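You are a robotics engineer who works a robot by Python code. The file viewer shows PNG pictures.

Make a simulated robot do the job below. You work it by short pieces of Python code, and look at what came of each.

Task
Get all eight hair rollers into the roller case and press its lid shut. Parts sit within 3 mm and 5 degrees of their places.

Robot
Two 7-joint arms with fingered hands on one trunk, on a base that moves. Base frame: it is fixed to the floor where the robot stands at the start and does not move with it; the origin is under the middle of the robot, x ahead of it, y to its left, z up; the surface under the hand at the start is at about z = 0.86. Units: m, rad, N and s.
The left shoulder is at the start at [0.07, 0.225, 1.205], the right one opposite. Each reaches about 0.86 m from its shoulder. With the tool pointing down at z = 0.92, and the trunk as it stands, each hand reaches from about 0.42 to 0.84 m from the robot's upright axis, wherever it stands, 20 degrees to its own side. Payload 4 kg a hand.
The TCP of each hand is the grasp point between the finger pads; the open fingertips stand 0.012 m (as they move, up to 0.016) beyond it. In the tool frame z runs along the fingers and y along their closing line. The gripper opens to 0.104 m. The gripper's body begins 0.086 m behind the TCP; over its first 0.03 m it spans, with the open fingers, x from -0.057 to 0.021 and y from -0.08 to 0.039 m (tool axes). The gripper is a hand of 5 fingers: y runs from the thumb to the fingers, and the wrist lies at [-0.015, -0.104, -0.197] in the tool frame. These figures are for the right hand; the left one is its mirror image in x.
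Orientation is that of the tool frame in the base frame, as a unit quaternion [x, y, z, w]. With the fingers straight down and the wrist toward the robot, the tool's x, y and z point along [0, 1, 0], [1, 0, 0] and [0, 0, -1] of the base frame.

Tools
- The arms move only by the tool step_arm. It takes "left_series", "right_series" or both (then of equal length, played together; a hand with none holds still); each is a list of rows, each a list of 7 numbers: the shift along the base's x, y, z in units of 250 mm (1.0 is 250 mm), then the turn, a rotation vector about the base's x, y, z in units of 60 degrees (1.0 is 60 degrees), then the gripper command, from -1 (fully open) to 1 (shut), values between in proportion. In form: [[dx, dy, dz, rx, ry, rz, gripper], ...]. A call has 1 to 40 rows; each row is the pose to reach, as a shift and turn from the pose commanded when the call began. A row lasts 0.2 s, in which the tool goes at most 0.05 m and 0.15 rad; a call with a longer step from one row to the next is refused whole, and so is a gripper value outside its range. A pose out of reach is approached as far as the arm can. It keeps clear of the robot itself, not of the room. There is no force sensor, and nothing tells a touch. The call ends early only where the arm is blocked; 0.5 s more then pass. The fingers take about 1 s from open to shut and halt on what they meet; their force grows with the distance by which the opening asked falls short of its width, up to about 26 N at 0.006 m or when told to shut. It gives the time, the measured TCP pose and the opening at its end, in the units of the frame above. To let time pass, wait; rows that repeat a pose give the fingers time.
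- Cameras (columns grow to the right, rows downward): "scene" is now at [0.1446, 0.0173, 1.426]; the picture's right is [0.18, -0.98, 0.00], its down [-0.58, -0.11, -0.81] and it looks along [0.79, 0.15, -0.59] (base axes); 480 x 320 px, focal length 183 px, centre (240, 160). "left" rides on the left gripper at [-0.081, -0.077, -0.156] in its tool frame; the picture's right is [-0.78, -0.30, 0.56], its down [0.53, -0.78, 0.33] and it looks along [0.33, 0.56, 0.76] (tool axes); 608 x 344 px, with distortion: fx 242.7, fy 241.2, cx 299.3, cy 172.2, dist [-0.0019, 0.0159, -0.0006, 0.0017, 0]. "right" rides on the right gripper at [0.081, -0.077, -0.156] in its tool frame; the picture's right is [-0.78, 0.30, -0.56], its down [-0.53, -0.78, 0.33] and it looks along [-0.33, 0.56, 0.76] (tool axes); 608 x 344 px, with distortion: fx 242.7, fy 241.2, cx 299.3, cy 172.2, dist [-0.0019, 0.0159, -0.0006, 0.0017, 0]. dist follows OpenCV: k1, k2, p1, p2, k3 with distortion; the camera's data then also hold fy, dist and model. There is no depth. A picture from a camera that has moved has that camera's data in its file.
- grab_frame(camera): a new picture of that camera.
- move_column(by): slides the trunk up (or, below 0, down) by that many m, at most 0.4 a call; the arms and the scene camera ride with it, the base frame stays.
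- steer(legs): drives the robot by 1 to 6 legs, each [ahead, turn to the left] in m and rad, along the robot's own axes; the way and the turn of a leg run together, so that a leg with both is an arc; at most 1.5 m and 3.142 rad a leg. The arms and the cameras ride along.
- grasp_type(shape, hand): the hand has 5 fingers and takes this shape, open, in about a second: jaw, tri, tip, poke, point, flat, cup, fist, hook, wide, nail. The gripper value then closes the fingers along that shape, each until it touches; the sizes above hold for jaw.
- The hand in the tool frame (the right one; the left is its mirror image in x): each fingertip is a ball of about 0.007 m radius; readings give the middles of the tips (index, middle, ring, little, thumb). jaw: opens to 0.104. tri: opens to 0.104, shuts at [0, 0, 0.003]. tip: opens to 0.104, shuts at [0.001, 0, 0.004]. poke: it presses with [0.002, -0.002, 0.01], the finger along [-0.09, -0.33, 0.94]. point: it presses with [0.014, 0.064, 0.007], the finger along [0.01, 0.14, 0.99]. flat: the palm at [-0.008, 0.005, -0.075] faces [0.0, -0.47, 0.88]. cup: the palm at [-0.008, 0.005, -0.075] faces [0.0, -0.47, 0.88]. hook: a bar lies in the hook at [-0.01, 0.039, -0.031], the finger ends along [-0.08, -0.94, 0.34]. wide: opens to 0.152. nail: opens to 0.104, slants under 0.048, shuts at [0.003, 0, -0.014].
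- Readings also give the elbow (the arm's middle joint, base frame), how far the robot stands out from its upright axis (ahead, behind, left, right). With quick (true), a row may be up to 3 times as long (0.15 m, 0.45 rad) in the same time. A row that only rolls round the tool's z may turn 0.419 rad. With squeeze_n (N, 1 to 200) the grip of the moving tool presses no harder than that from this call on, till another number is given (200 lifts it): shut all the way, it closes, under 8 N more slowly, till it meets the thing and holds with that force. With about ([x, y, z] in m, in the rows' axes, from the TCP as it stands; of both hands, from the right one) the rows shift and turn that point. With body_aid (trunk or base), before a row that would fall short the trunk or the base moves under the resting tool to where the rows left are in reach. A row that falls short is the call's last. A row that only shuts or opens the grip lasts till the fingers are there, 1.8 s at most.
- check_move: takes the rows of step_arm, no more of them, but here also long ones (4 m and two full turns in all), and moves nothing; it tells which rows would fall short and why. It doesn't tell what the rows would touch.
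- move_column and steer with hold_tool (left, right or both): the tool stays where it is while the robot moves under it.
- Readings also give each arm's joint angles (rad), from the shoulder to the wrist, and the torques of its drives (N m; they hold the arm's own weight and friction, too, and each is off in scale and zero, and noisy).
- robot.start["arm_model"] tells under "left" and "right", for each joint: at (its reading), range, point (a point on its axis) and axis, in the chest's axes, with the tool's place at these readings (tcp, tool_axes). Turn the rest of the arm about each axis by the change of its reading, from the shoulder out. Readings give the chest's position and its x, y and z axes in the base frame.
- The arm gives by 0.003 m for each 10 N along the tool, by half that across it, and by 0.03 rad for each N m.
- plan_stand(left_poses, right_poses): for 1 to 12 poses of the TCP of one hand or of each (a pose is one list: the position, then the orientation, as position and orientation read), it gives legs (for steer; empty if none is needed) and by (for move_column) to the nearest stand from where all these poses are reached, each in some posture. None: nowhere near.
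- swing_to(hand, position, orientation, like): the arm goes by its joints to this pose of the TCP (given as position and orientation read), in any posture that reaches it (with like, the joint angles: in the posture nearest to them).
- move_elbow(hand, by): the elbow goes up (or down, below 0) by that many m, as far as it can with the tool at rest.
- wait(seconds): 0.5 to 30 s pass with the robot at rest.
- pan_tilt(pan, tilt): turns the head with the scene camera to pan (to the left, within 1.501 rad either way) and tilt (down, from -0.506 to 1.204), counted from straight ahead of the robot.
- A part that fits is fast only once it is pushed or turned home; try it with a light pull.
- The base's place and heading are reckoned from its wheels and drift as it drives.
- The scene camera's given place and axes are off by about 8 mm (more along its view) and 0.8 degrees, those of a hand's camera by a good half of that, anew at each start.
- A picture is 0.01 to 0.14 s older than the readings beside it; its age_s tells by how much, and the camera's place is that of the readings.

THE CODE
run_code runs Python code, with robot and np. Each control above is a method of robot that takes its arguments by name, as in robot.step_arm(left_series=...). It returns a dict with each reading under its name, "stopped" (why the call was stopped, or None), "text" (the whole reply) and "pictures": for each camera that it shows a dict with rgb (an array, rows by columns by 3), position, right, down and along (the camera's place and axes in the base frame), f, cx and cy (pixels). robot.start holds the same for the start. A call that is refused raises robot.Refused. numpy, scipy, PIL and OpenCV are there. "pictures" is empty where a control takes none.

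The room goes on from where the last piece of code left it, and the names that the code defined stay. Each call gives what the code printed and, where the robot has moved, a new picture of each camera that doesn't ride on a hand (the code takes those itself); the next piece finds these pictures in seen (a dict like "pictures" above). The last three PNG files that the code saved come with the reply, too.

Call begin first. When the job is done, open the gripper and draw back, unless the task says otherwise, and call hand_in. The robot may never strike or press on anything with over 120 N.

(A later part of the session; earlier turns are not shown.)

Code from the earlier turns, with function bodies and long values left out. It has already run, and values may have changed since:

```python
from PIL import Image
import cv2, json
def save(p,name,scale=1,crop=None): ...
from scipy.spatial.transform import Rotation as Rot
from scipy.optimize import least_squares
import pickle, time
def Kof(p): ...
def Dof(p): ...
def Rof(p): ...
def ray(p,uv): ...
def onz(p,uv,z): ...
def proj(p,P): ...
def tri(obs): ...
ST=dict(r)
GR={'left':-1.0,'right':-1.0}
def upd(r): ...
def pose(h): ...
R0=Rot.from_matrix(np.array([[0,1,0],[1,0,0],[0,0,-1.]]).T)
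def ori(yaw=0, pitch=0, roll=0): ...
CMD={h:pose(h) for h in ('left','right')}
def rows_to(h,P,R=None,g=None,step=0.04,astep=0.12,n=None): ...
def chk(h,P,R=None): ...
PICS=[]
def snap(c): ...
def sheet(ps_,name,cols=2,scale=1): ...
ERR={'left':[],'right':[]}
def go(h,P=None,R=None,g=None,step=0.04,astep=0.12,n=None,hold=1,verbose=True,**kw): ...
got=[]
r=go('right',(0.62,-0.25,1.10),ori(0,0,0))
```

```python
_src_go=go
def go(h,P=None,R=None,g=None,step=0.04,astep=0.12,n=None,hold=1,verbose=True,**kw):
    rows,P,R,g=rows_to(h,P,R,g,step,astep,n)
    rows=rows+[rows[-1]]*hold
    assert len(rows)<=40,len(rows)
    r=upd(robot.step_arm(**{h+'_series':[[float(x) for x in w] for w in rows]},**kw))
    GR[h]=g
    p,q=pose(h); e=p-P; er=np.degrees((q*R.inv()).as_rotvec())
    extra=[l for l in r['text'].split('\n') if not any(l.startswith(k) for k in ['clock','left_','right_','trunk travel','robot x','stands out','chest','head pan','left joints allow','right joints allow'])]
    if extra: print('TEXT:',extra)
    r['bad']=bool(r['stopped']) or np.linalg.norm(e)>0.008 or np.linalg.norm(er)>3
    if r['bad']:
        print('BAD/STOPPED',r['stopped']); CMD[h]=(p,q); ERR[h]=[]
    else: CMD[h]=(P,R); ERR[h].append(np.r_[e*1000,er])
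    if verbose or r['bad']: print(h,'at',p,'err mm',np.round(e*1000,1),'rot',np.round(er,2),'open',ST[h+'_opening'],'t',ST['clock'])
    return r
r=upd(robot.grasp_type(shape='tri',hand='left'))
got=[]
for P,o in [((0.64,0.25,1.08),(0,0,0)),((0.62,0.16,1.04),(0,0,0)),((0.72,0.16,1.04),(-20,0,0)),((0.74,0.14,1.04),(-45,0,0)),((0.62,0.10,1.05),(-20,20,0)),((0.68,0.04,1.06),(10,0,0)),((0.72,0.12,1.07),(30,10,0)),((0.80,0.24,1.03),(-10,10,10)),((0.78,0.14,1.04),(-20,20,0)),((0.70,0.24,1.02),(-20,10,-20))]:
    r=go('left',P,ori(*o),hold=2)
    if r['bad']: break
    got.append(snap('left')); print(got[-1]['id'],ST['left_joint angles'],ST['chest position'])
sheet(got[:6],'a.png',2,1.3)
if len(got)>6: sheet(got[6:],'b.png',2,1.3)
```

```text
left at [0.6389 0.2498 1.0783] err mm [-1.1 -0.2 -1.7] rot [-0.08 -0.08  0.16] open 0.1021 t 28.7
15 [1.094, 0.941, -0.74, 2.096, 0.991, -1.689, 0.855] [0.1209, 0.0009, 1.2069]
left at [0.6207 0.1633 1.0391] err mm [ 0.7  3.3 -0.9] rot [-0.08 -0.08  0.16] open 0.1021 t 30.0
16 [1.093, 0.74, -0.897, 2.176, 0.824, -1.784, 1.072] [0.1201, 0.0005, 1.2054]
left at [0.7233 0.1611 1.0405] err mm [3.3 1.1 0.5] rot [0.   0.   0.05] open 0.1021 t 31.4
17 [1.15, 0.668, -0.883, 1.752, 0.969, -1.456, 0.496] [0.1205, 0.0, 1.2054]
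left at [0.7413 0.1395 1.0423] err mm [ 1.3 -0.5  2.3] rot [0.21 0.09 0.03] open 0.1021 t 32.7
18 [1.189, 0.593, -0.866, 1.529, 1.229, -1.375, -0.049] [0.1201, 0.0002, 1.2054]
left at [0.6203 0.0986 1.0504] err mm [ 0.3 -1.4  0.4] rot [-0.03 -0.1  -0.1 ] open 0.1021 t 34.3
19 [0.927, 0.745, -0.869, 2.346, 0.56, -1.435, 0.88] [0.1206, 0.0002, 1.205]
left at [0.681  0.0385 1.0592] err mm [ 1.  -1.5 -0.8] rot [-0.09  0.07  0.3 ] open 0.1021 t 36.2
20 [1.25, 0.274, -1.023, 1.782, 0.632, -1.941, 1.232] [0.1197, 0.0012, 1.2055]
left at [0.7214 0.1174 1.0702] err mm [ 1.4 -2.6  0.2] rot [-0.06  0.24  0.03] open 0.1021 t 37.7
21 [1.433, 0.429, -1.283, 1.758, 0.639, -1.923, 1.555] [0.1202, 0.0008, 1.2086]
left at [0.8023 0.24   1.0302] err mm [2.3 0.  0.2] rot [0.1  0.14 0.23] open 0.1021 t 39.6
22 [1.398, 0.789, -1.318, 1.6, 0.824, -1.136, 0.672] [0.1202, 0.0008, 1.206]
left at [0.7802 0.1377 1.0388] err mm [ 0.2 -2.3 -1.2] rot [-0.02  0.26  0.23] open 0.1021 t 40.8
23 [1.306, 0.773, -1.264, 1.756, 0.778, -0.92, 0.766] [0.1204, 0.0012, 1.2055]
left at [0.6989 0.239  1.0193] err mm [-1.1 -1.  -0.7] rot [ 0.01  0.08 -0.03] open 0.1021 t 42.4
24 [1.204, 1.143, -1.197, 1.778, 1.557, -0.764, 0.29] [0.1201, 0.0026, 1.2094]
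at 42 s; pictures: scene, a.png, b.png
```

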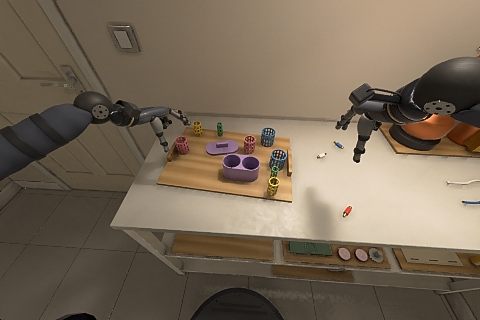

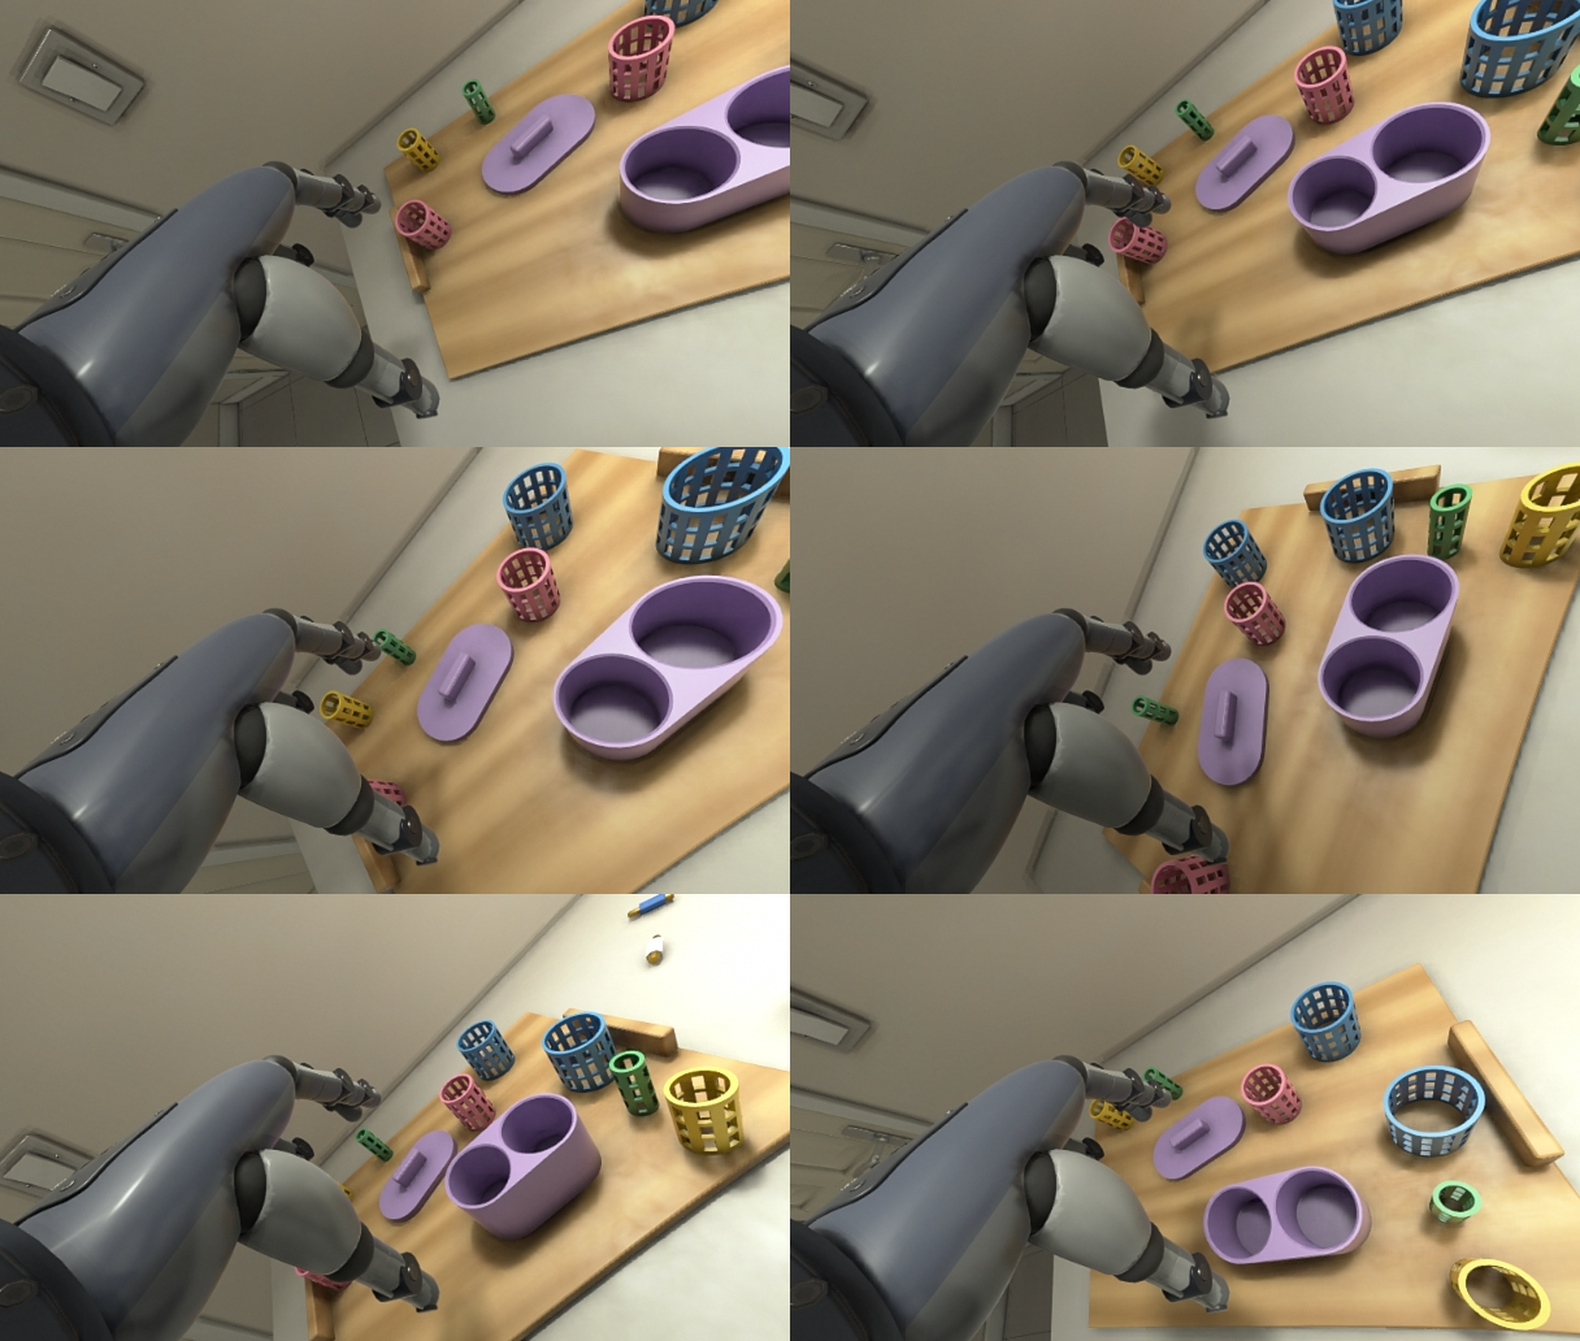

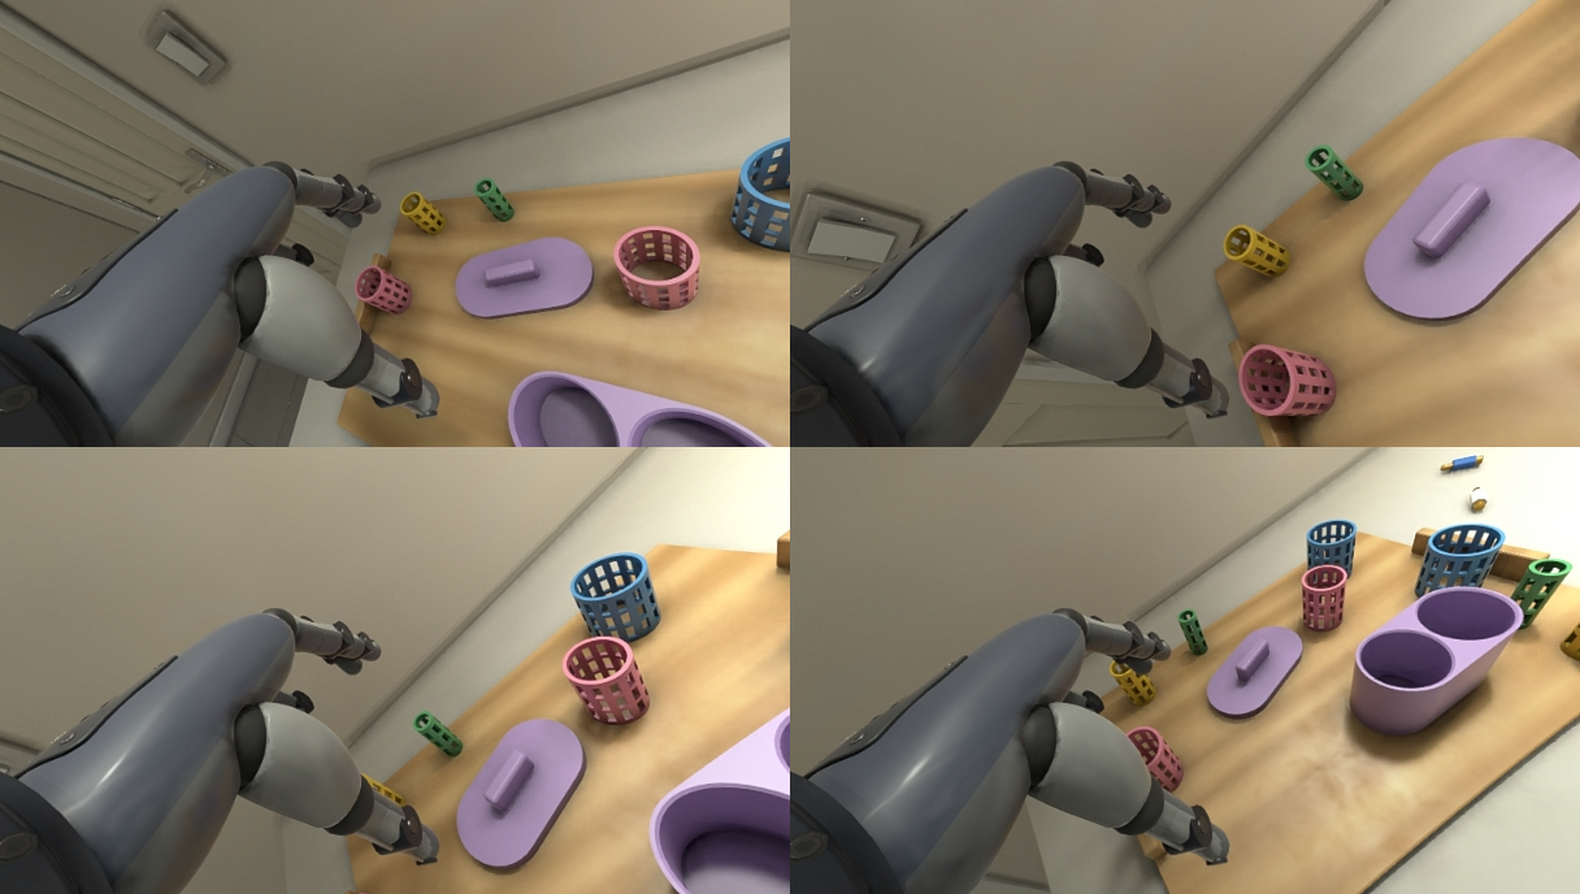

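```python
M={3:dict(wL=(137,157),wR=(211,206),pA=(275,121),bF=(347,134),bN=(329,224),gN=(286,268),yN=(249,317)),
4:dict(wL=(1017,161),wR=(1086,208),pA=(1131,123),bF=(1191,137),gN=(1151,272),yN=(1127,319)),
5:dict(wL=(142,649),wR=(211,718),pA=(312,626),bN=(347,757),gN=(280,811),gF=(276,492)),
6:dict(wL=(1001,629),wR=(1016,711),pA=(1146,674),gN=(1025,830),yF=(1142,499),gF=(1170,566)),
7:dict(wL=(224,1082),wR=(232,1162),pA=(361,1134),gN=(228,1282),yF=(372,968),gF=(392,1032),pB=(289,918)),
8:dict(wL=(1020,1021),wR=(1071,1103),pA=(1171,1024),bN=(1182,1156),gN=(1118,1192),yN=(1063,1235)),
9:dict(wL=(271,230),wR=(318,281),pB=(198,75),yF=(278,96),gF=(325,143),pA=(362,226),bF=(410,251)),
10:dict(wL=(1076,292),wR=(1143,306),yF=(916,31),gF=(1037,82),pA=(1143,193)),
11:dict(gF=(94,593),pA=(272,688),bF=(325,651),bN=(373,747),wL=(214,836),wR=(300,819)),
12:dict(gF=(961,495),pA=(1022,692),bF=(1114,711)),
13:dict(yF=(205,1027),gF=(277,1097)),
14:dict(wL=(997,1087),wR=(1046,1134),pB=(960,960),yF=(1052,961),gF=(1102,997),pA=(1133,1077),bN=(1169,1175),gN=(1105,1213),yN=(1045,1262)),
15:dict(wL=(680,164),pA=(641,38),gF=(472,88),yF=(411,139),pB=(416,217)),
16:dict(wL=(1334,193),wR=(1428,143),pA=(1320,66),gF=(1186,107),yF=(1133,157),pB=(1125,237)),
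17:dict(wL=(615,697),wR=(703,622),pA=(524,570),bF=(534,488),yF=(333,705),gF=(382,637)),
18:dict(wL=(1370,679),wR=(1402,594),pA=(1248,602),bF=(1226,540),bN=(1356,494),gN=(1451,497),gF=(1141,706)),
19:dict(wL=(479,1174),wR=(537,1123),pA=(459,1088),bF=(479,1037),bN=(574,1037),gN=(627,1063),yN=(701,1086),gF=(365,1136)),
20:dict(wL=(1238,1222),wR=(1318,1209),pA=(1265,1084),bF=(1323,1007),bN=(1434,1099),gN=(1456,1200),yN=(1504,1296)),
21:dict(pA=(656,256),gF=(487,187),yF=(414,205),pB=(374,285)),
22:dict(gF=(1320,158),yF=(1241,243),pB=(1268,380)),
23:dict(pA=(598,661),bF=(608,579),gF=(424,719)),
24:dict(wL=(1405,659),wR=(1466,614),pA=(1325,576),bF=(1331,532),bN=(1465,540),gF=(1187,615),gN=(1550,569))}
OB=[]
for i,d in M.items():
    for k,(u,v) in d.items():
        OB.append((i,k,np.array([((u+.5)/1.3)%608-.5,((v+.5)/1.3)%344-.5])))
names=sorted({k for _,k,_ in OB})
# camera in tool frame as given, and consistency with the reading
for i in (3,5,9,14,15,20,24):
    p=PICS[i];t,R=p['tcp'];print(i,R.inv().apply(p['position']-t),(R.inv()*Rot.from_matrix(Rof(p))).as_rotvec())
def cor(p,he,dn=None):
    q=dict(p); Rm=Rot.from_matrix(Rof(p)); pos=np.array(p['position'])+Rm.apply(he[:3]); Rm=Rm*Rot.from_rotvec(he[3:6])
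    if dn is not None:
        t=p['tcp'][0]; dR=Rot.from_rotvec(dn[3:]); pos=t+dR.apply(pos-t)+dn[:3]; Rm=dR*Rm
    Mx=Rm.as_matrix(); q.update(position=pos,right=Mx[:,0],down=Mx[:,1],along=Mx[:,2]); return q
X0=np.array([tri([(PICS[i],uv) for i,kk,uv in OB if kk==k])[0] for k in names])
ids=sorted(M)
def res(x):
    he={'right':x[:6],'left':x[6:12]}; X=x[12:12+3*len(names)].reshape(-1,3); dn=x[12+3*len(names):].reshape(-1,6)
    C={i:cor(PICS[i],he[PICS[i]['cam']],dn[j]) for j,i in enumerate(ids)}
    o=[(proj(C[i],X[names.index(k)])[0]-uv)/0.8 for i,k,uv in OB]
    return np.r_[np.ravel(o),x[:3]/0.004,x[3:6]/0.008,x[6:9]/0.004,x[9:12]/0.008,(dn/np.array([.001]*3+[.003]*3)).ravel()]
s=least_squares(res,np.r_[np.zeros(12),X0.ravel(),np.zeros(6*len(ids))],x_scale=0.001,loss='soft_l1',max_nfev=15)
x=s.x; print('he',x[:12]); X=x[12:12+3*len(names)].reshape(-1,3)
for k,a,b in zip(names,X,X0):print(k,a,b)
print(np.std(res(x)[:2*len(OB)])*.8, x[12+3*len(names):].reshape(-1,6).std(0))
HE={'right':x[:6].copy(),'left':x[6:12].copy()}; TOP=dict(zip(names,X.copy())); DN={i:d.copy() for i,d in zip(ids,x[12+3*len(names):].reshape(-1,6))}
```

```text
3 [ 0.0822 -0.0773 -0.1557] [-0.678   0.6673  2.5067]
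5 [ 0.0819 -0.079  -0.1553] [-0.6777  0.6719  2.5063]
9 [ 0.0817 -0.0782 -0.1561] [-0.6717  0.6741  2.508 ]
14 [ 0.0817 -0.0784 -0.1534] [-0.6754  0.6712  2.5057]
15 [-0.0841 -0.076  -0.1556] [-0.6734 -0.6682 -2.5065]
20 [-0.0815 -0.0784 -0.1572] [-0.6737 -0.6712 -2.5054]
24 [-0.0816 -0.0756 -0.1557] [-0.674  -0.6708 -2.5056]
he [ 0.0057 -0.0003 -0.001  -0.002   0.0062 -0.0035  0.0014 -0.001   0.0056 -0.0024 -0.006   0.0036]
bF [ 0.8432 -0.0763  0.9359] [ 0.8399 -0.0739  0.9362]
bN [ 0.7181 -0.1096  0.9365] [ 0.7142 -0.1059  0.9379]
gF [0.878  0.1306 0.9368] [0.8744 0.1319 0.9367]
gN [ 0.6506 -0.0912  0.9366] [ 0.645  -0.0873  0.9412]
pA [ 0.7908 -0.0007  0.9372] [0.7862 0.0012 0.9386]
pB [0.7663 0.2646 0.9374] [0.7623 0.2648 0.9365]
wL [0.6691 0.0585 0.9436] [0.6655 0.0603 0.9445]
wR [ 0.6642 -0.0078  0.9436] [ 0.6607 -0.0053  0.9442]
yF [0.8715 0.2259 0.9387] [0.8678 0.2269 0.9376]
yN [ 0.5973 -0.0857  0.9382] [ 0.5932 -0.0821  0.9397]
0.7331721694782916 [0.0007 0.0008 0.0008 0.0011 0.001  0.0015]
at 42 s; pictures: none, as the robot has not moved
```

```python
from scipy.ndimage import map_coordinates, gaussian_filter
from scipy.spatial import ConvexHull
def C(i): 
    p=PICS[i] if not isinstance(i,dict) else i
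    return cor(p,HE[p['cam']],DN.get(p['id']))
def ring(c,r,z,n=48,a0=0):
    a=np.linspace(0,2*np.pi,n,endpoint=False)+a0; return np.c_[c[0]+r*np.cos(a),c[1]+r*np.sin(a),np.full(n,z)]
def stad(c,yaw,L,r,z,n=24,m=10):
    # long axis along y turned by yaw; L = distance between arc centres
    a=np.linspace(0,np.pi,n); s=np.linspace(1,-1,m+2)[1:-1]
    P=np.r_[np.c_[r*np.cos(a),L/2+r*np.sin(a)],np.c_[np.full(m,-r),s*L/2],np.c_[-r*np.cos(a),-L/2-r*np.sin(a)],np.c_[np.full(m,r),-s*L/2]]
    R2=np.array([[np.cos(yaw),-np.sin(yaw)],[np.sin(yaw),np.cos(yaw)]]); P=P@R2.T+c[:2]
    return np.c_[P,np.full(len(P),z)]
def view(p,curves,ctr,half,scale=6,pts=None):
    u,v=proj(p,np.array(ctr))[0]; x0=int(round(u-half));y0=int(round(v-half))
    im=np.array(Image.fromarray(p['rgb']).crop((x0,y0,x0+2*half,y0+2*half)).resize((2*half*scale,)*2,Image.BICUBIC))
    for k,cv_ in enumerate(curves):
        uv=(proj(p,cv_)-[x0,y0]+.5)*scale-.5
        for a in uv: cv2.circle(im,(int(a[0]*16),int(a[1]*16)),20,[(255,255,255),(0,255,255),(255,0,0),(0,255,0)][k%4],-1,cv2.LINE_AA,4)
    return im
RAD={'b':0.026,'p':0.021,'y':0.016,'g':0.010}
ims=[]
for i,k in [(20,'bN'),(23,'pA'),(19,'yN'),(19,'gN'),(14,'bN'),(12,'pA'),(14,'yN'),(12,'gF')]:
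    t=TOP[k]; ims.append(view(C(i),[ring(t,RAD[k[0]],0.937),ring(t,RAD[k[0]],0.875)],t-[0,0,.025],48,4))
sheet(ims,'a.png',4)
ims=[]
cc=(TOP['wL']+TOP['wR'])/2; d=TOP['wL']-TOP['wR']; cy=np.arctan2(-d[0],d[1])
for i in (17,5): ims.append(view(C(i),[stad(cc,cy,0.0665,0.034,0.9436),stad(cc,cy,0.0665,0.034,0.875),ring(TOP['wL'],0.03,0.9436),ring(TOP['wR'],0.03,0.9436)],cc-[0,0,.02],100,4))
lc=np.array([0.79,0.11,0.885])
for i in (22,11): ims.append(view(C(i),[stad(lc,cy,0.0665,0.034,0.885)],lc,100,4))
sheet(ims,'b.png',2)
```

```text
at 42 s; pictures: a.png, b.png
```

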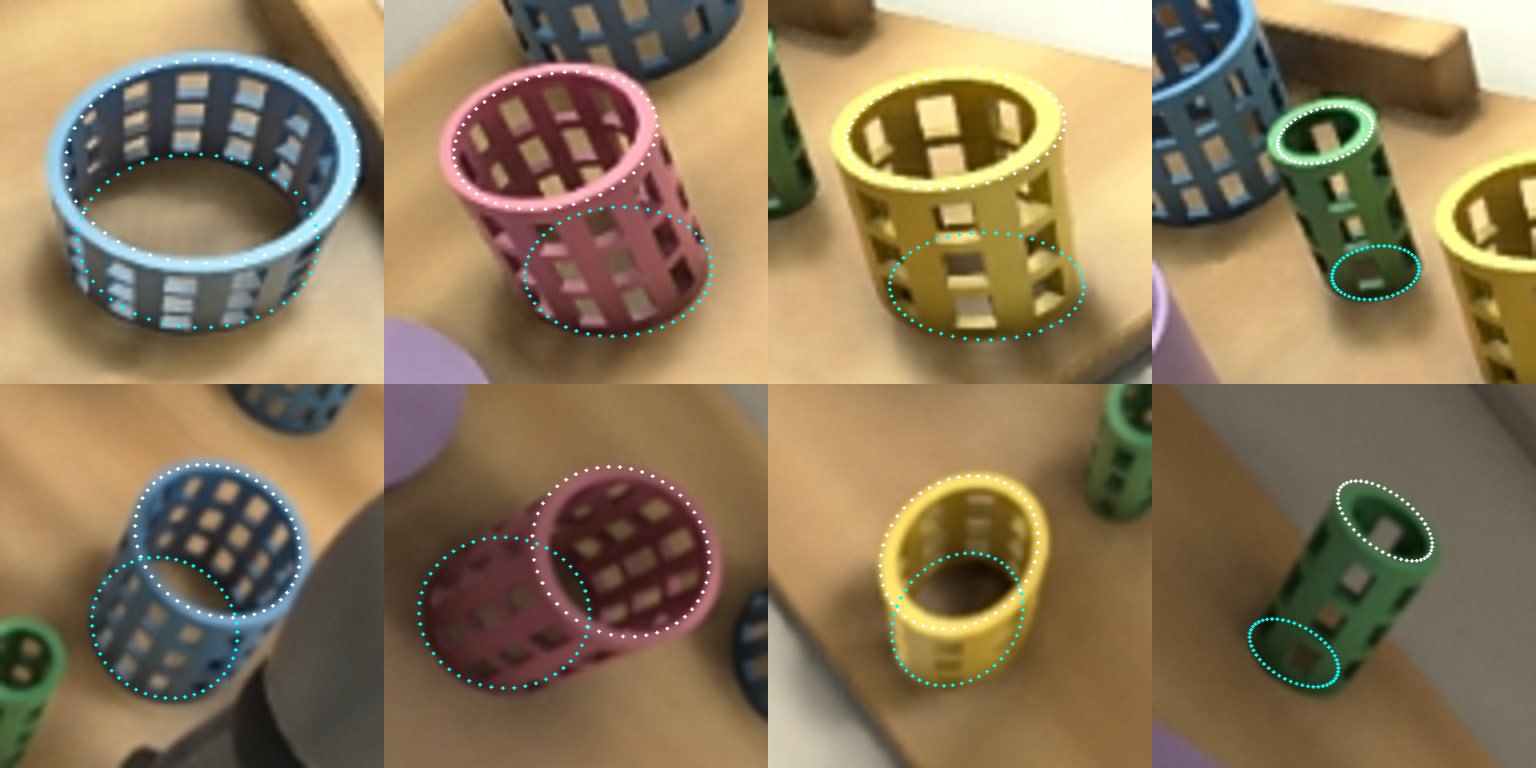

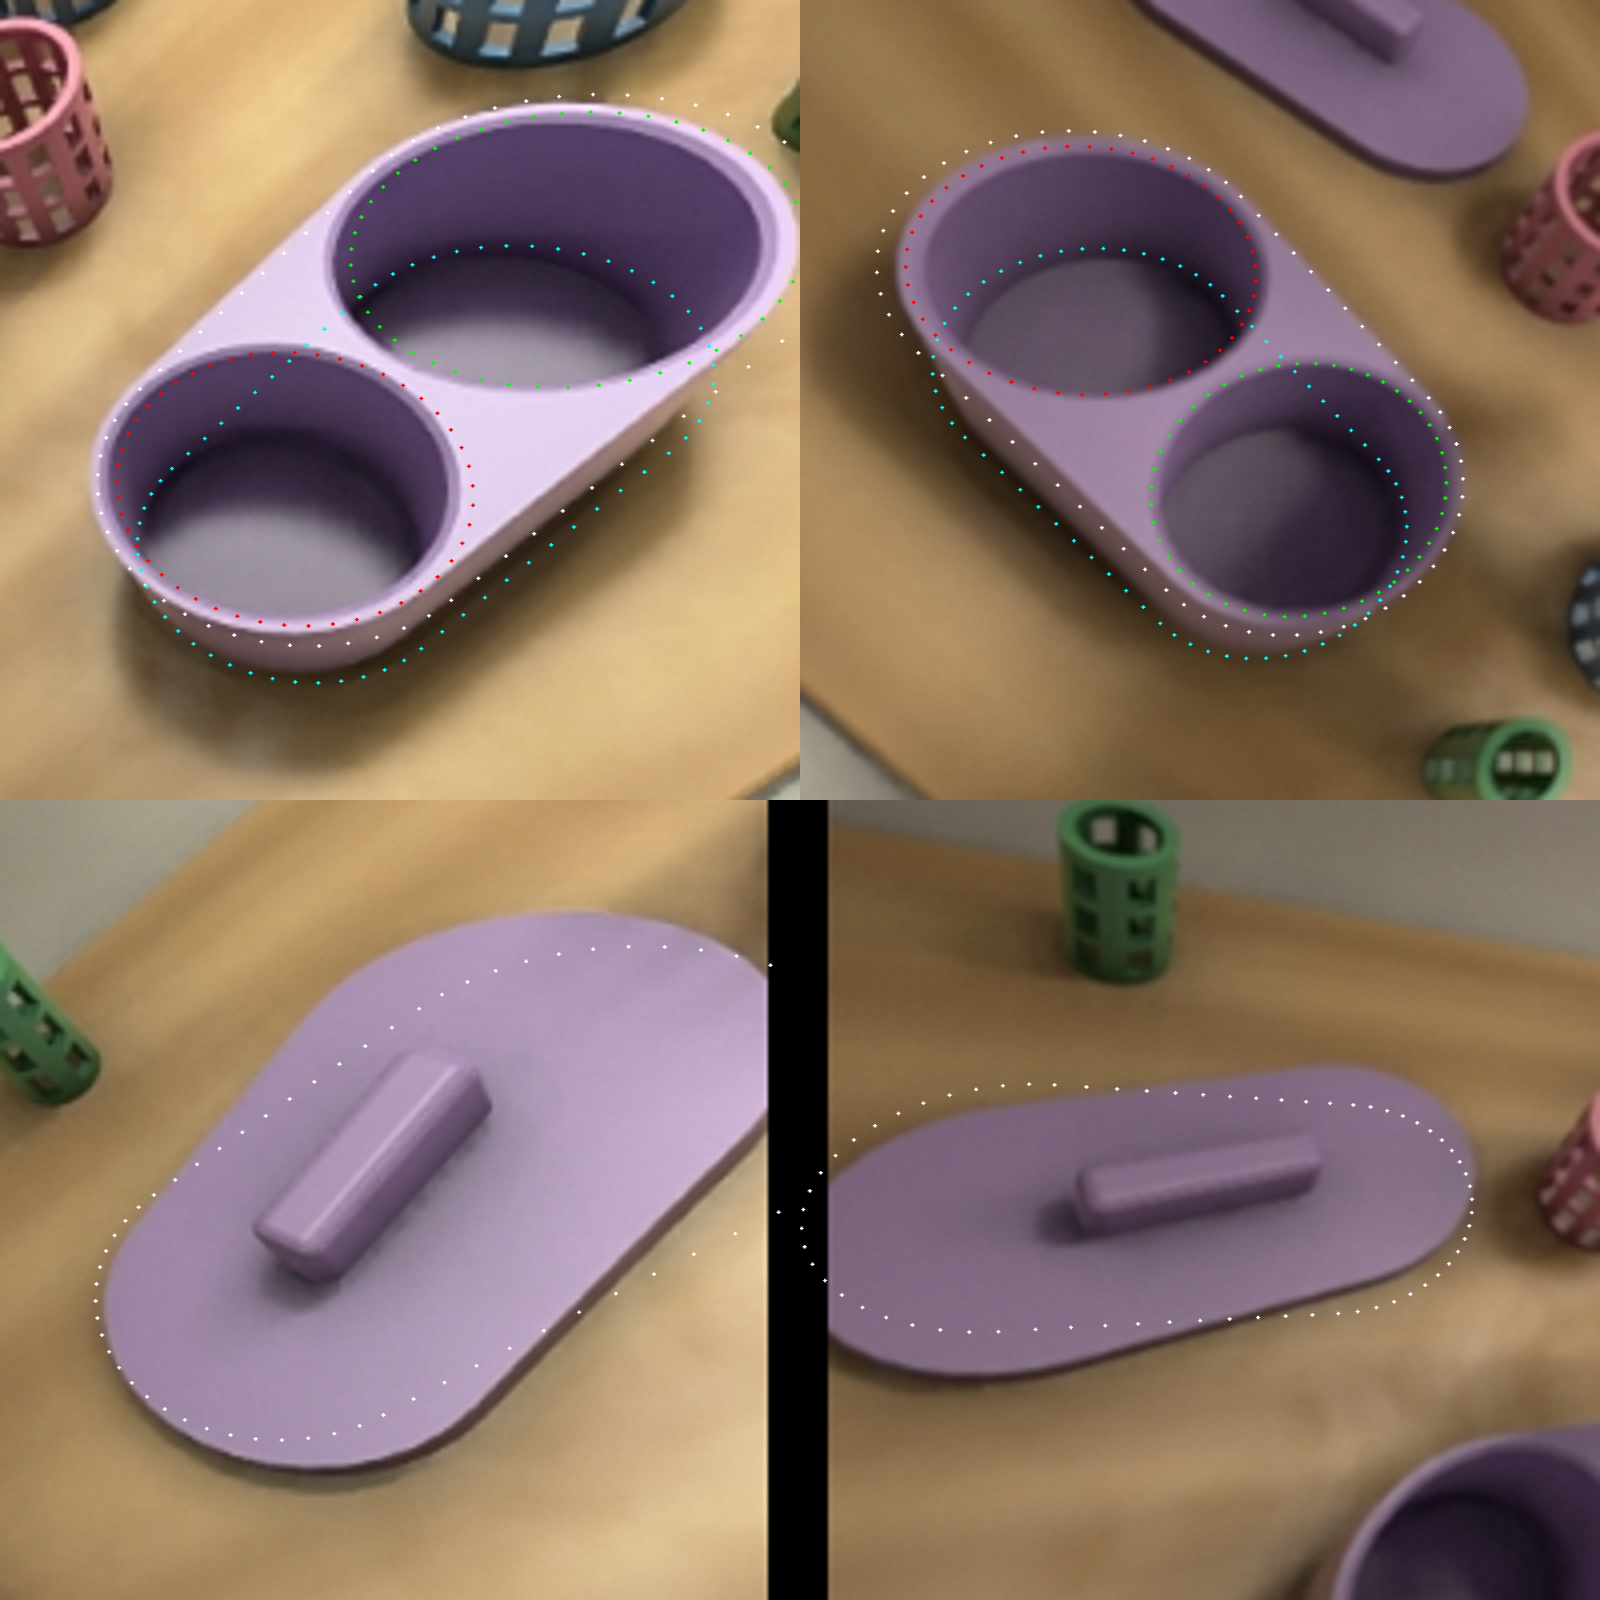

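```python
def handmask(cam):
    poly=np.array([(296,150),(320,132),(350,124),(375,119),(410,140),(470,190),(525,228),(560,222),(608,222),(608,344),(440,344),(392,300),(385,262),(330,282),(285,305),(255,316),(246,295),(270,268),(300,248),(310,215),(345,180),(350,165),(315,176)],float)
    if cam=='left': poly[:,0]=587-poly[:,0]; poly[poly[:,0]<0,0]=0
    m=np.zeros((344,608),np.uint8); cv2.fillPoly(m,[poly.astype(np.int32)],1); return cv2.dilate(m,np.ones((9,9),np.uint8))
HM={c:handmask(c) for c in ('left','right')}
def edge_search(p,P,Tn,W,sign=None,thr=6,mask=None):
    # P: 3D pts, Tn: 3D outward offsets direction. returns found uv, 2D normal, ok
    uv=proj(p,P[0]); t=proj(p,P[0]+P[1]*1e-4)-uv; t/=np.linalg.norm(t,axis=1)[:,None]+1e-12
    n=np.c_[t[:,1],-t[:,0]]; o=proj(p,P[0]+Tn*1e-4)-uv; n*=np.where((n*o).sum(1)<0,-1,1)[:,None]
    s=np.arange(-W-1,W+1.01,0.25); img=p['rgb'].astype(float)
    prof=0
    for dt in (-.7,0,.7):
        xy=uv[:,None,:]+n[:,None,:]*s[None,:,None]+t[:,None,:]*dt
        prof=prof+np.stack([map_coordinates(img[...,c],[xy[...,1],xy[...,0]],order=1,mode='nearest') for c in range(3)],-1)/3
    g=prof[:,4:]-prof[:,:-4]; sc=s[2:-2]
    G=np.linalg.norm(g,axis=2) if sign is None else g@np.array(sign,float)
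    G=gaussian_filter(G,(0,1.2),mode='nearest')
    k=np.argmax(G*np.exp(-.5*(sc/(1.3*W))**2)[None],1)
    ar=np.arange(len(k))
    for _ in range(3):
        k=np.clip(k,1,len(sc)-2); k=k+np.where(G[ar,k+1]>G[ar,k],1,0)-np.where(G[ar,k-1]>G[ar,k],1,0)
    ok=(k>0)&(k<len(sc)-1); k=np.clip(k,1,len(sc)-2)
    a,b,c=G[ar,k-1],G[ar,k],G[ar,k+1]; den=a-2*b+c; off=sc[k]+0.25*np.clip(0.5*(a-c)/np.where(den<-1e-6,den,-1e9),-1,1)
    H,Wd=img.shape[:2]
    ok&=(b>thr)&(np.abs(off)<=W)&(uv[:,0]>4)&(uv[:,0]<Wd-5)&(uv[:,1]>4)&(uv[:,1]<H-5)
    ok&=((P[0]-p['position'])@np.array(p['along']))>0.03
    if mask is not None:
        ii=np.clip(uv.round().astype(int),0,[Wd-1,H-1]); ok&=mask[ii[:,1],ii[:,0]]==0
    return uv+n*off[:,None],n,ok
def tang(P): 
    T=np.roll(P,-1,0)-np.roll(P,1,0); T/=np.linalg.norm(T,axis=1)[:,None]; return T
ROL=['bF','bN','pA','pB','yF','yN','gF','gN']
PR={}
for k in ROL: PR[k+'x'],PR[k+'y']=TOP[k][:2]
PR.update(rob=.028,rop=.0222,roy=.0166,rog=.011,rib=.0248,rip=.019,riy=.0134,rig=.0078,zb=.937,zp=.937,zy=.937,zg=.937,z0=0.877,
  cx=cc[0],cy=cc[1],cyaw=cy,cL=.066,cr=.0335,cw=.031,cz=.9436,lx=.7885,ly=.1105,lyaw=cy+0.17,lL=.066,lr=.034,lz=.885)
def curves(q,campos):
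    out=[]  # (name, pts, tangent, outward, sign, visible)
    for k in ROL:
        c=np.array([q[k+'x'],q[k+'y'],0]); ro=q['ro'+k[0]]; ri=q['ri'+k[0]]; z=q['z'+k[0]]
        n={'b':40,'p':32,'y':28,'g':20}[k[0]]
        P=ring(c,ro,z,n); N=ring([0,0],1,0,n); T=np.c_[-N[:,1],N[:,0],N[:,2]]
        far=((campos-P)*N).sum(1)<0
        out.append((k,P,T,N,None,far))
        out.append((k,ring(c,ri,z,n),T,N,(.58,.58,.58),far))
        d=campos[:2]-c[:2]; D=np.linalg.norm(d); a=np.arctan2(d[1],d[0]); b=np.arccos(min(ro/D,1))
        zs=np.linspace(z-0.004,q['z0']+0.012,8)
        Ns=np.repeat(np.array([[np.cos(a+b),np.sin(a+b),0],[np.cos(a-b),np.sin(a-b),0]]),8,0)
        Ps=c+Ns*ro; Ps[:,2]=np.r_[zs,zs]
        out.append((k,Ps,np.tile([0,0,1.],(16,1)),Ns,None,np.full(16,D>ro+0.05)))
    c=np.array([q['cx'],q['cy'],0]); P=stad(c,q['cyaw'],q['cL'],q['cr'],q['cz']); T=tang(P); N=np.c_[T[:,1],-T[:,0],T[:,2]]
    far=((campos-P)*N).sum(1)<0
    out.append(('case',P,T,N,(0,0.7,-0.7),far)); out.append(('case',P,T,N,(-.58,-.58,-.58),~far&(np.abs(T@np.array([-np.sin(q['cyaw']),np.cos(q['cyaw']),0]))>0.999)))
    ax=np.array([-np.sin(q['cyaw']),np.cos(q['cyaw']),0]); N=ring([0,0],1,0,40); T=np.c_[-N[:,1],N[:,0],N[:,2]]
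    for s_ in (1,-1):
        P=ring(c+s_*ax*q['cL']/2,q['cw'],q['cz'],40); far=((campos-P)*N).sum(1)<0
        out.append(('case',P,T,N,(.58,.58,.58),(N@ax*s_<0.0)))
    P=stad(np.array([q['lx'],q['ly'],0]),q['lyaw'],q['lL'],q['lr'],q['lz']); T=tang(P); N=np.c_[T[:,1],-T[:,0],T[:,2]]
    far=((campos-P)*N).sum(1)<0
    out.append(('lid',P,T,N,(0,0.7,-0.7),far)); out.append(('lid',P,T,N,(-.58,-.58,-.58),~far))
    return out
def occl(q,campos,P,name):
    bad=np.zeros(len(P),bool)
    cyl=[(k,np.array([q[k+'x'],q[k+'y']]),q['ro'+k[0]]+.002,q['z'+k[0]]+.002) for k in ROL]
    ax=np.array([-np.sin(q['cyaw']),np.cos(q['cyaw'])])
    cyl+=[('case',np.array([q['cx'],q['cy']])+s_*ax*q['cL']/2,q['cr']+.002,q['cz']+.002) for s_ in (-1,0,1)]
    for k,c,r,z in cyl:
        if k==name: continue
        for zz in np.linspace(q['z0'],z,10):
            t=(zz-campos[2])/(P[:,2]-campos[2]); X=campos[:2]+(P[:,:2]-campos[:2])*t[:,None]
            bad|=(t<1)&(np.linalg.norm(X-c,axis=1)<r)
    return bad
def joint_fit(ids,W,free,fit_he=True,sig=(.001,.002)):
    global PR
    obs={}
    for i in ids:
        p=C(i); cs=curves(PR,p['position']); U=[];Nn=[];OK=[]
        for nm,P,T,N,sg,vis in cs:
            u,n,ok=edge_search(p,(P,T),N,W*(2 if nm=='lid' and W>2 else 1),sg,mask=HM[p['cam']]); U.append(u);Nn.append(n);OK.append(ok&vis&~occl(PR,p['position'],P,nm))
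        ok=np.concatenate(OK); obs[i]=(np.concatenate(U)[ok],np.concatenate(Nn)[ok],ok,p['position'])
    nf=len(free)
    def one(i,q,he,dn):
        u,n,ok,cp=obs[i]; P=np.concatenate([c[1] for c in curves(q,cp)])[ok]
        return ((proj(cor(PICS[i],he,dn),P)-u)*n).sum(1)
    for it in range(2):
        n_=nf+12+6*len(ids); A=np.zeros((n_,n_)); b=np.zeros(n_); allr=[]
        for j,i in enumerate(ids):
            cam=PICS[i]['cam']; u,n,ok,cp=obs[i]; he=HE[cam]; dn=DN.get(i,np.zeros(6)); pc=cor(PICS[i],he,dn)
            P0=np.concatenate([c[1] for c in curves(PR,cp)])[ok]
            f=lambda pc,P:((proj(pc,P)-u)*n).sum(1)
            r0=f(pc,P0); J=np.zeros((len(r0),n_)); e=1e-5
            for a,k in enumerate(free):
                q=dict(PR); q[k]+=e; J[:,a]=(f(pc,np.concatenate([c[1] for c in curves(q,cp)])[ok])-r0)/e
            for a in range(6):
                d=np.eye(6)[a]*e
                if fit_he: J[:,nf+(6 if cam=='left' else 0)+a]=(f(cor(PICS[i],he+d,dn),P0)-r0)/e
                J[:,nf+12+6*j+a]=(f(cor(PICS[i],he,dn+d),P0)-r0)/e
            w=1/(1+(r0/0.5)**2)/0.8**2
            A+=J.T@(J*w[:,None]); b+=J.T@(w*r0); allr.append(r0)
            sl=slice(nf+12+6*j,nf+18+6*j); wp=1/np.array([sig[0]]*3+[sig[1]]*3)**2; A[sl,sl]+=np.diag(wp); b[sl]+=wp*dn
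        wp=1/np.array(([.004]*3+[.008]*3)*2)**2; sl=slice(nf,nf+12); A[sl,sl]+=np.diag(wp)
        if fit_he: b[sl]+=wp*np.r_[HE['right'],HE['left']]
        A+=np.eye(n_)*1
        dx=-np.linalg.solve(A,b)
        for a,k in enumerate(free): PR[k]+=dx[a]
        HE['right']=HE['right']+dx[nf:nf+6]; HE['left']=HE['left']+dx[nf+6:nf+12]
        for j,i in enumerate(ids): DN[i]=DN.get(i,np.zeros(6))+dx[nf+12+6*j:nf+18+6*j]
    r=np.concatenate(allr); print('W',W,'n',len(r),'median |r|',np.median(np.abs(r)))
    return np.sqrt(np.diag(np.linalg.inv(A)))
t0=time.time()
free=[k for k in PR if k!='z0']
for W in (3,3,2.5,2,1.5): sd=joint_fit(ids,W,free)
print(time.time()-t0)
print({k:round(float(v),4) for k,v in PR.items()}); print(HE); print(sd[:len(free)+12]*1000); print(np.array([DN[i] for i in ids])*1000)
```

```text
W 3 n 7059 median |r| 0.588367464075297
W 3 n 7619 median |r| 0.34854007042986446
W 2.5 n 7583 median |r| 0.2850372127364355
W 2 n 7495 median |r| 0.2455921470562543
W 1.5 n 7265 median |r| 0.21657182226663077
45.74723434448242
{'bFx': 0.8423, 'bFy': -0.0776, 'bNx': 0.7162, 'bNy': -0.1101, 'pAx': 0.7905, 'pAy': -0.0016, 'pBx': 0.7676, 'pBy': 0.2663, 'yFx': 0.8741, 'yFy': 0.227, 'yNx': 0.5962, 'yNy': -0.0855, 'gFx': 0.8772, 'gFy': 0.1298, 'gNx': 0.6484, 'gNy': -0.0915, 'rob': 0.0267, 'rop': 0.02, 'roy': 0.0149, 'rog': 0.011, 'rib': 0.0259, 'rip': 0.0197, 'riy': 0.0146, 'rig': 0.0094, 'zb': 0.9331, 'zp': 0.934, 'zy': 0.9336, 'zg': 0.9329, 'z0': 0.877, 'cx': 0.667, 'cy': 0.0247, 'cyaw': -0.0794, 'cL': 0.065, 'cr': 0.0332, 'cw': 0.0296, 'cz': 0.9414, 'lx': 0.7924, 'ly': 0.1099, 'lyaw': 0.221, 'lL': 0.0646, 'lr': 0.0363, 'lz': 0.8839}
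{'right': array([ 0.004 ,  0.0004,  0.0004, -0.0042,  0.0037, -0.0008]), 'left': array([ 0.0034, -0.0009,  0.0072, -0.0044,  0.0003,  0.0077])}
[0.7167 0.6988 0.6358 0.702  0.6095 0.5914 0.7441 0.8632 0.8529 0.8295 0.7024 0.7058 0.7621 0.6766 0.6505 0.6882 0.0984 0.0876 0.0948 0.0569 0.122
 0.1019 0.1178 0.1222 1.1917 1.1699 1.1776 1.1758 0.5811 0.5762 2.1007 0.2154 0.0942 0.094  1.1442 0.6277 0.6126 2.4388 0.2337 0.1127 1.2263 0.8562
 0.7866 0.9546 1.3908 1.3    1.522  0.8817 0.8158 0.9305 1.5209 1.2679 1.585 ]
[[-0.4288  0.2952  0.5352  0.8167 -0.8537  0.166 ]
 [ 0.0022  0.5694  0.1599  0.735   0.4889  0.2047]
 [ 0.4449 -0.3198 -0.4001 -0.8623 -0.6122  1.0198]
 [ 0.8152  0.223  -0.5096 -0.9052 -0.0508 -0.3328]
 [-0.4174 -0.2832 -0.5033 -0.7949  0.2579 -0.0923]
 [ 0.4539 -0.6436 -0.0581 -0.2757 -0.7532 -0.4458]
 [-0.5248 -0.0769  0.6197  0.261   0.3226  0.5084]
 [-0.4023  0.2717  0.4052 -0.1718  0.9491 -1.7756]
 [ 0.3083 -0.3722  0.5433 -0.0472  0.0763 -1.1289]
 [-0.5665  0.1846 -0.71    0.4503  0.5373  0.7803]
 [ 0.5364 -0.7957 -1.2377 -1.098   0.1041  1.3527]
 [ 0.324   0.5273  1.3536  1.3859 -1.0864 -0.7817]
 [ 0.1161  0.9043  0.5399  1.4991 -0.5438  1.0947]
 [-0.2636 -1.264   0.2391 -0.6177 -0.0983 -0.1494]
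 [ 0.5047  0.3849  0.612   0.3567 -0.2971  0.0211]
 [ 0.0586 -0.0199  0.1598 -0.5719 -0.0279 -1.0576]
 [-0.4097  0.2993  0.5834  0.651  -0.5951 -0.8075]
 [ 1.0113  0.1889 -0.4196 -1.5333 -0.1946 -0.0431]
 [-0.2195  1.1551 -0.278  -0.218   0.3192  1.9874]
 [-0.2462  0.4205 -0.7851  0.2979 -0.4846  0.1576]
 [-0.1311 -0.579  -0.4424 -0.3623  1.0591 -1.0663]
 [-0.97   -1.0698 -0.394   1.2638  0.4328 -0.4821]]
at 42 s; pictures: none, as the robot has not moved
```

```python
SG={'b':(0.7,0,-0.7),'p':(-0.4,0.8,-0.4),'y':(-0.25,-0.5,0.8),'g':(0.75,-0.65,0.0)}
def roller_curves(k,c,ro,ri,z,z0,campos):
    out=[]
    n={'b':40,'p':32,'y':28,'g':20}[k[0]]
    P=ring(c,ro,z,n); N=ring([0,0],1,0,n); T=np.c_[-N[:,1],N[:,0],N[:,2]]
    far=((campos-P)*N).sum(1)<0
    out.append((k,P,T,N,SG[k[0]],far))
    Pi=ring(c,ri,z,n)
    out.append((k,Pi,T,N,(.58,.58,.58),np.ones(n,bool)))
    d=campos[:2]-c[:2]; D=np.linalg.norm(d); a=np.arctan2(d[1],d[0]); b=np.arccos(min(ro/D,1))
    zs=np.linspace(z-0.004,z0+0.012,8)
    Ns=np.repeat(np.array([[np.cos(a+b),np.sin(a+b),0],[np.cos(a-b),np.sin(a-b),0]]),8,0)
    Ps=c+Ns*ro; Ps[:,2]=np.r_[zs,zs]
    out.append((k,Ps,np.tile([0,0,1.],(16,1)),Ns,SG[k[0]] if k[0]!='y' else None,np.full(16,D>ro+0.05)))
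    return out
_old_curves=curves
def curves(q,campos):
    out=[]
    for k in ROL: out+=roller_curves(k,np.array([q[k+'x'],q[k+'y'],0]),q['ro'+k[0]],q['ri'+k[0]],q['z'+k[0]],q['z0'],campos)
    c=np.array([q['cx'],q['cy'],0]); P=stad(c,q['cyaw'],q['cL'],q['cr'],q['cz']); T=tang(P); N=np.c_[T[:,1],-T[:,0],T[:,2]]
    far=((campos-P)*N).sum(1)<0
    out.append(('case',P,T,N,(0,0.7,-0.7),far)); out.append(('case',P,T,N,(-.58,-.58,-.58),~far&(np.abs(T@np.array([-np.sin(q['cyaw']),np.cos(q['cyaw']),0]))>0.999)))
    ax=np.array([-np.sin(q['cyaw']),np.cos(q['cyaw']),0]); N=ring([0,0],1,0,40); T=np.c_[-N[:,1],N[:,0],N[:,2]]
    for s_ in (1,-1):
        P=ring(c+s_*ax*q['cL']/2,q['cw'],q['cz'],40); far=((campos-P)*N).sum(1)<0
        out.append(('case',P,T,N,(.58,.58,.58),(N@ax*s_<0.0)))
    P=stad(np.array([q['lx'],q['ly'],0]),q['lyaw'],q['lL'],q['lr'],q['lz']); T=tang(P); N=np.c_[T[:,1],-T[:,0],T[:,2]]
    far=((campos-P)*N).sum(1)<0
    out.append(('lid',P,T,N,(0,0.7,-0.7),far)); out.append(('lid',P,T,N,(-.58,-.58,-.58),~far))
    return out
PR.update(rob=.0275,rop=.022,roy=.0166,rog=.011,rib=.0245,rip=.019,riy=.0134,rig=.0078,zb=.935,zp=.935,zy=.935,zg=.935)
for W in (2.5,2,1.5,1.5): sd=joint_fit(ids,W,free,sig=(.0007,.0015))
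print({k:round(float(v),4) for k,v in PR.items()}); print(HE); print(np.array([DN[i] for i in ids]).std(0)*1000)
def rview(i,k,half=48,sc=4):
    t=np.array([PR[k+'x'],PR[k+'y'],PR['z'+k[0]]]); return view(C(i),[ring(t,PR['ro'+k[0]],t[2]),ring(t,PR['ro'+k[0]],PR['z0']),ring(t,PR['ri'+k[0]],t[2])],t-[0,0,.025],half,sc)
sheet([rview(i,k) for i,k in [(20,'bN'),(23,'pA'),(19,'yN'),(19,'gN'),(14,'bN'),(12,'pA'),(14,'yN'),(12,'gF'),(22,'pB'),(22,'yF'),(22,'gF'),(12,'bF')]],'a.png',4)
def wells():
    c=np.array([PR['cx'],PR['cy'],PR['cz']]); ax=np.array([-np.sin(PR['cyaw']),np.cos(PR['cyaw']),0]); return c+ax*PR['cL']/2,c-ax*PR['cL']/2
def casec(): 
    c=np.array([PR['cx'],PR['cy'],PR['cz']]); a,b=wells()
    return [stad(c,PR['cyaw'],PR['cL'],PR['cr'],PR['cz']),stad(c,PR['cyaw'],PR['cL'],PR['cr'],PR['z0']),ring(a,PR['cw'],PR['cz']),ring(b,PR['cw'],PR['cz'])]
ims=[view(C(i),casec(),cc-[0,0,.02],100,4) for i in (17,5)]
lc=np.array([PR['lx'],PR['ly'],PR['lz']])
for i in (23,11): ims.append(view(C(i),[stad(lc,PR['lyaw'],PR['lL'],PR['lr'],PR['lz'])],lc,100,4))
sheet(ims,'b.png',2)
```

```text
W 2.5 n 9079 median |r| 0.1612350229457153
W 2 n 9073 median |r| 0.14538603891595164
W 1.5 n 9033 median |r| 0.1435167402784749
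W 1.5 n 9032 median |r| 0.14384977127658075
{'bFx': 0.8425, 'bFy': -0.0777, 'bNx': 0.7171, 'bNy': -0.1098, 'pAx': 0.7908, 'pAy': -0.0016, 'pBx': 0.768, 'pBy': 0.266, 'yFx': 0.8746, 'yFy': 0.227, 'yNx': 0.5971, 'yNy': -0.0857, 'gFx': 0.8779, 'gFy': 0.1299, 'gNx': 0.6492, 'gNy': -0.092, 'rob': 0.0278, 'rop': 0.0224, 'roy': 0.0169, 'rog': 0.0111, 'rib': 0.0247, 'rip': 0.0191, 'riy': 0.0137, 'rig': 0.0082, 'zb': 0.9351, 'zp': 0.9353, 'zy': 0.9352, 'zg': 0.9352, 'z0': 0.877, 'cx': 0.6672, 'cy': 0.0247, 'cyaw': -0.079, 'cL': 0.065, 'cr': 0.0332, 'cw': 0.0295, 'cz': 0.9415, 'lx': 0.7927, 'ly': 0.11, 'lyaw': 0.2206, 'lL': 0.0646, 'lr': 0.0363, 'lz': 0.8841}
{'right': array([ 0.0042,  0.0009,  0.0008, -0.0027,  0.0029,  0.0007]), 'left': array([ 0.0038, -0.0009,  0.0072, -0.0038, -0.0013,  0.0072])}
[0.4974 0.5779 0.5781 0.5381 0.5749 0.6689]
at 42 s; pictures: a.png, b.png
```

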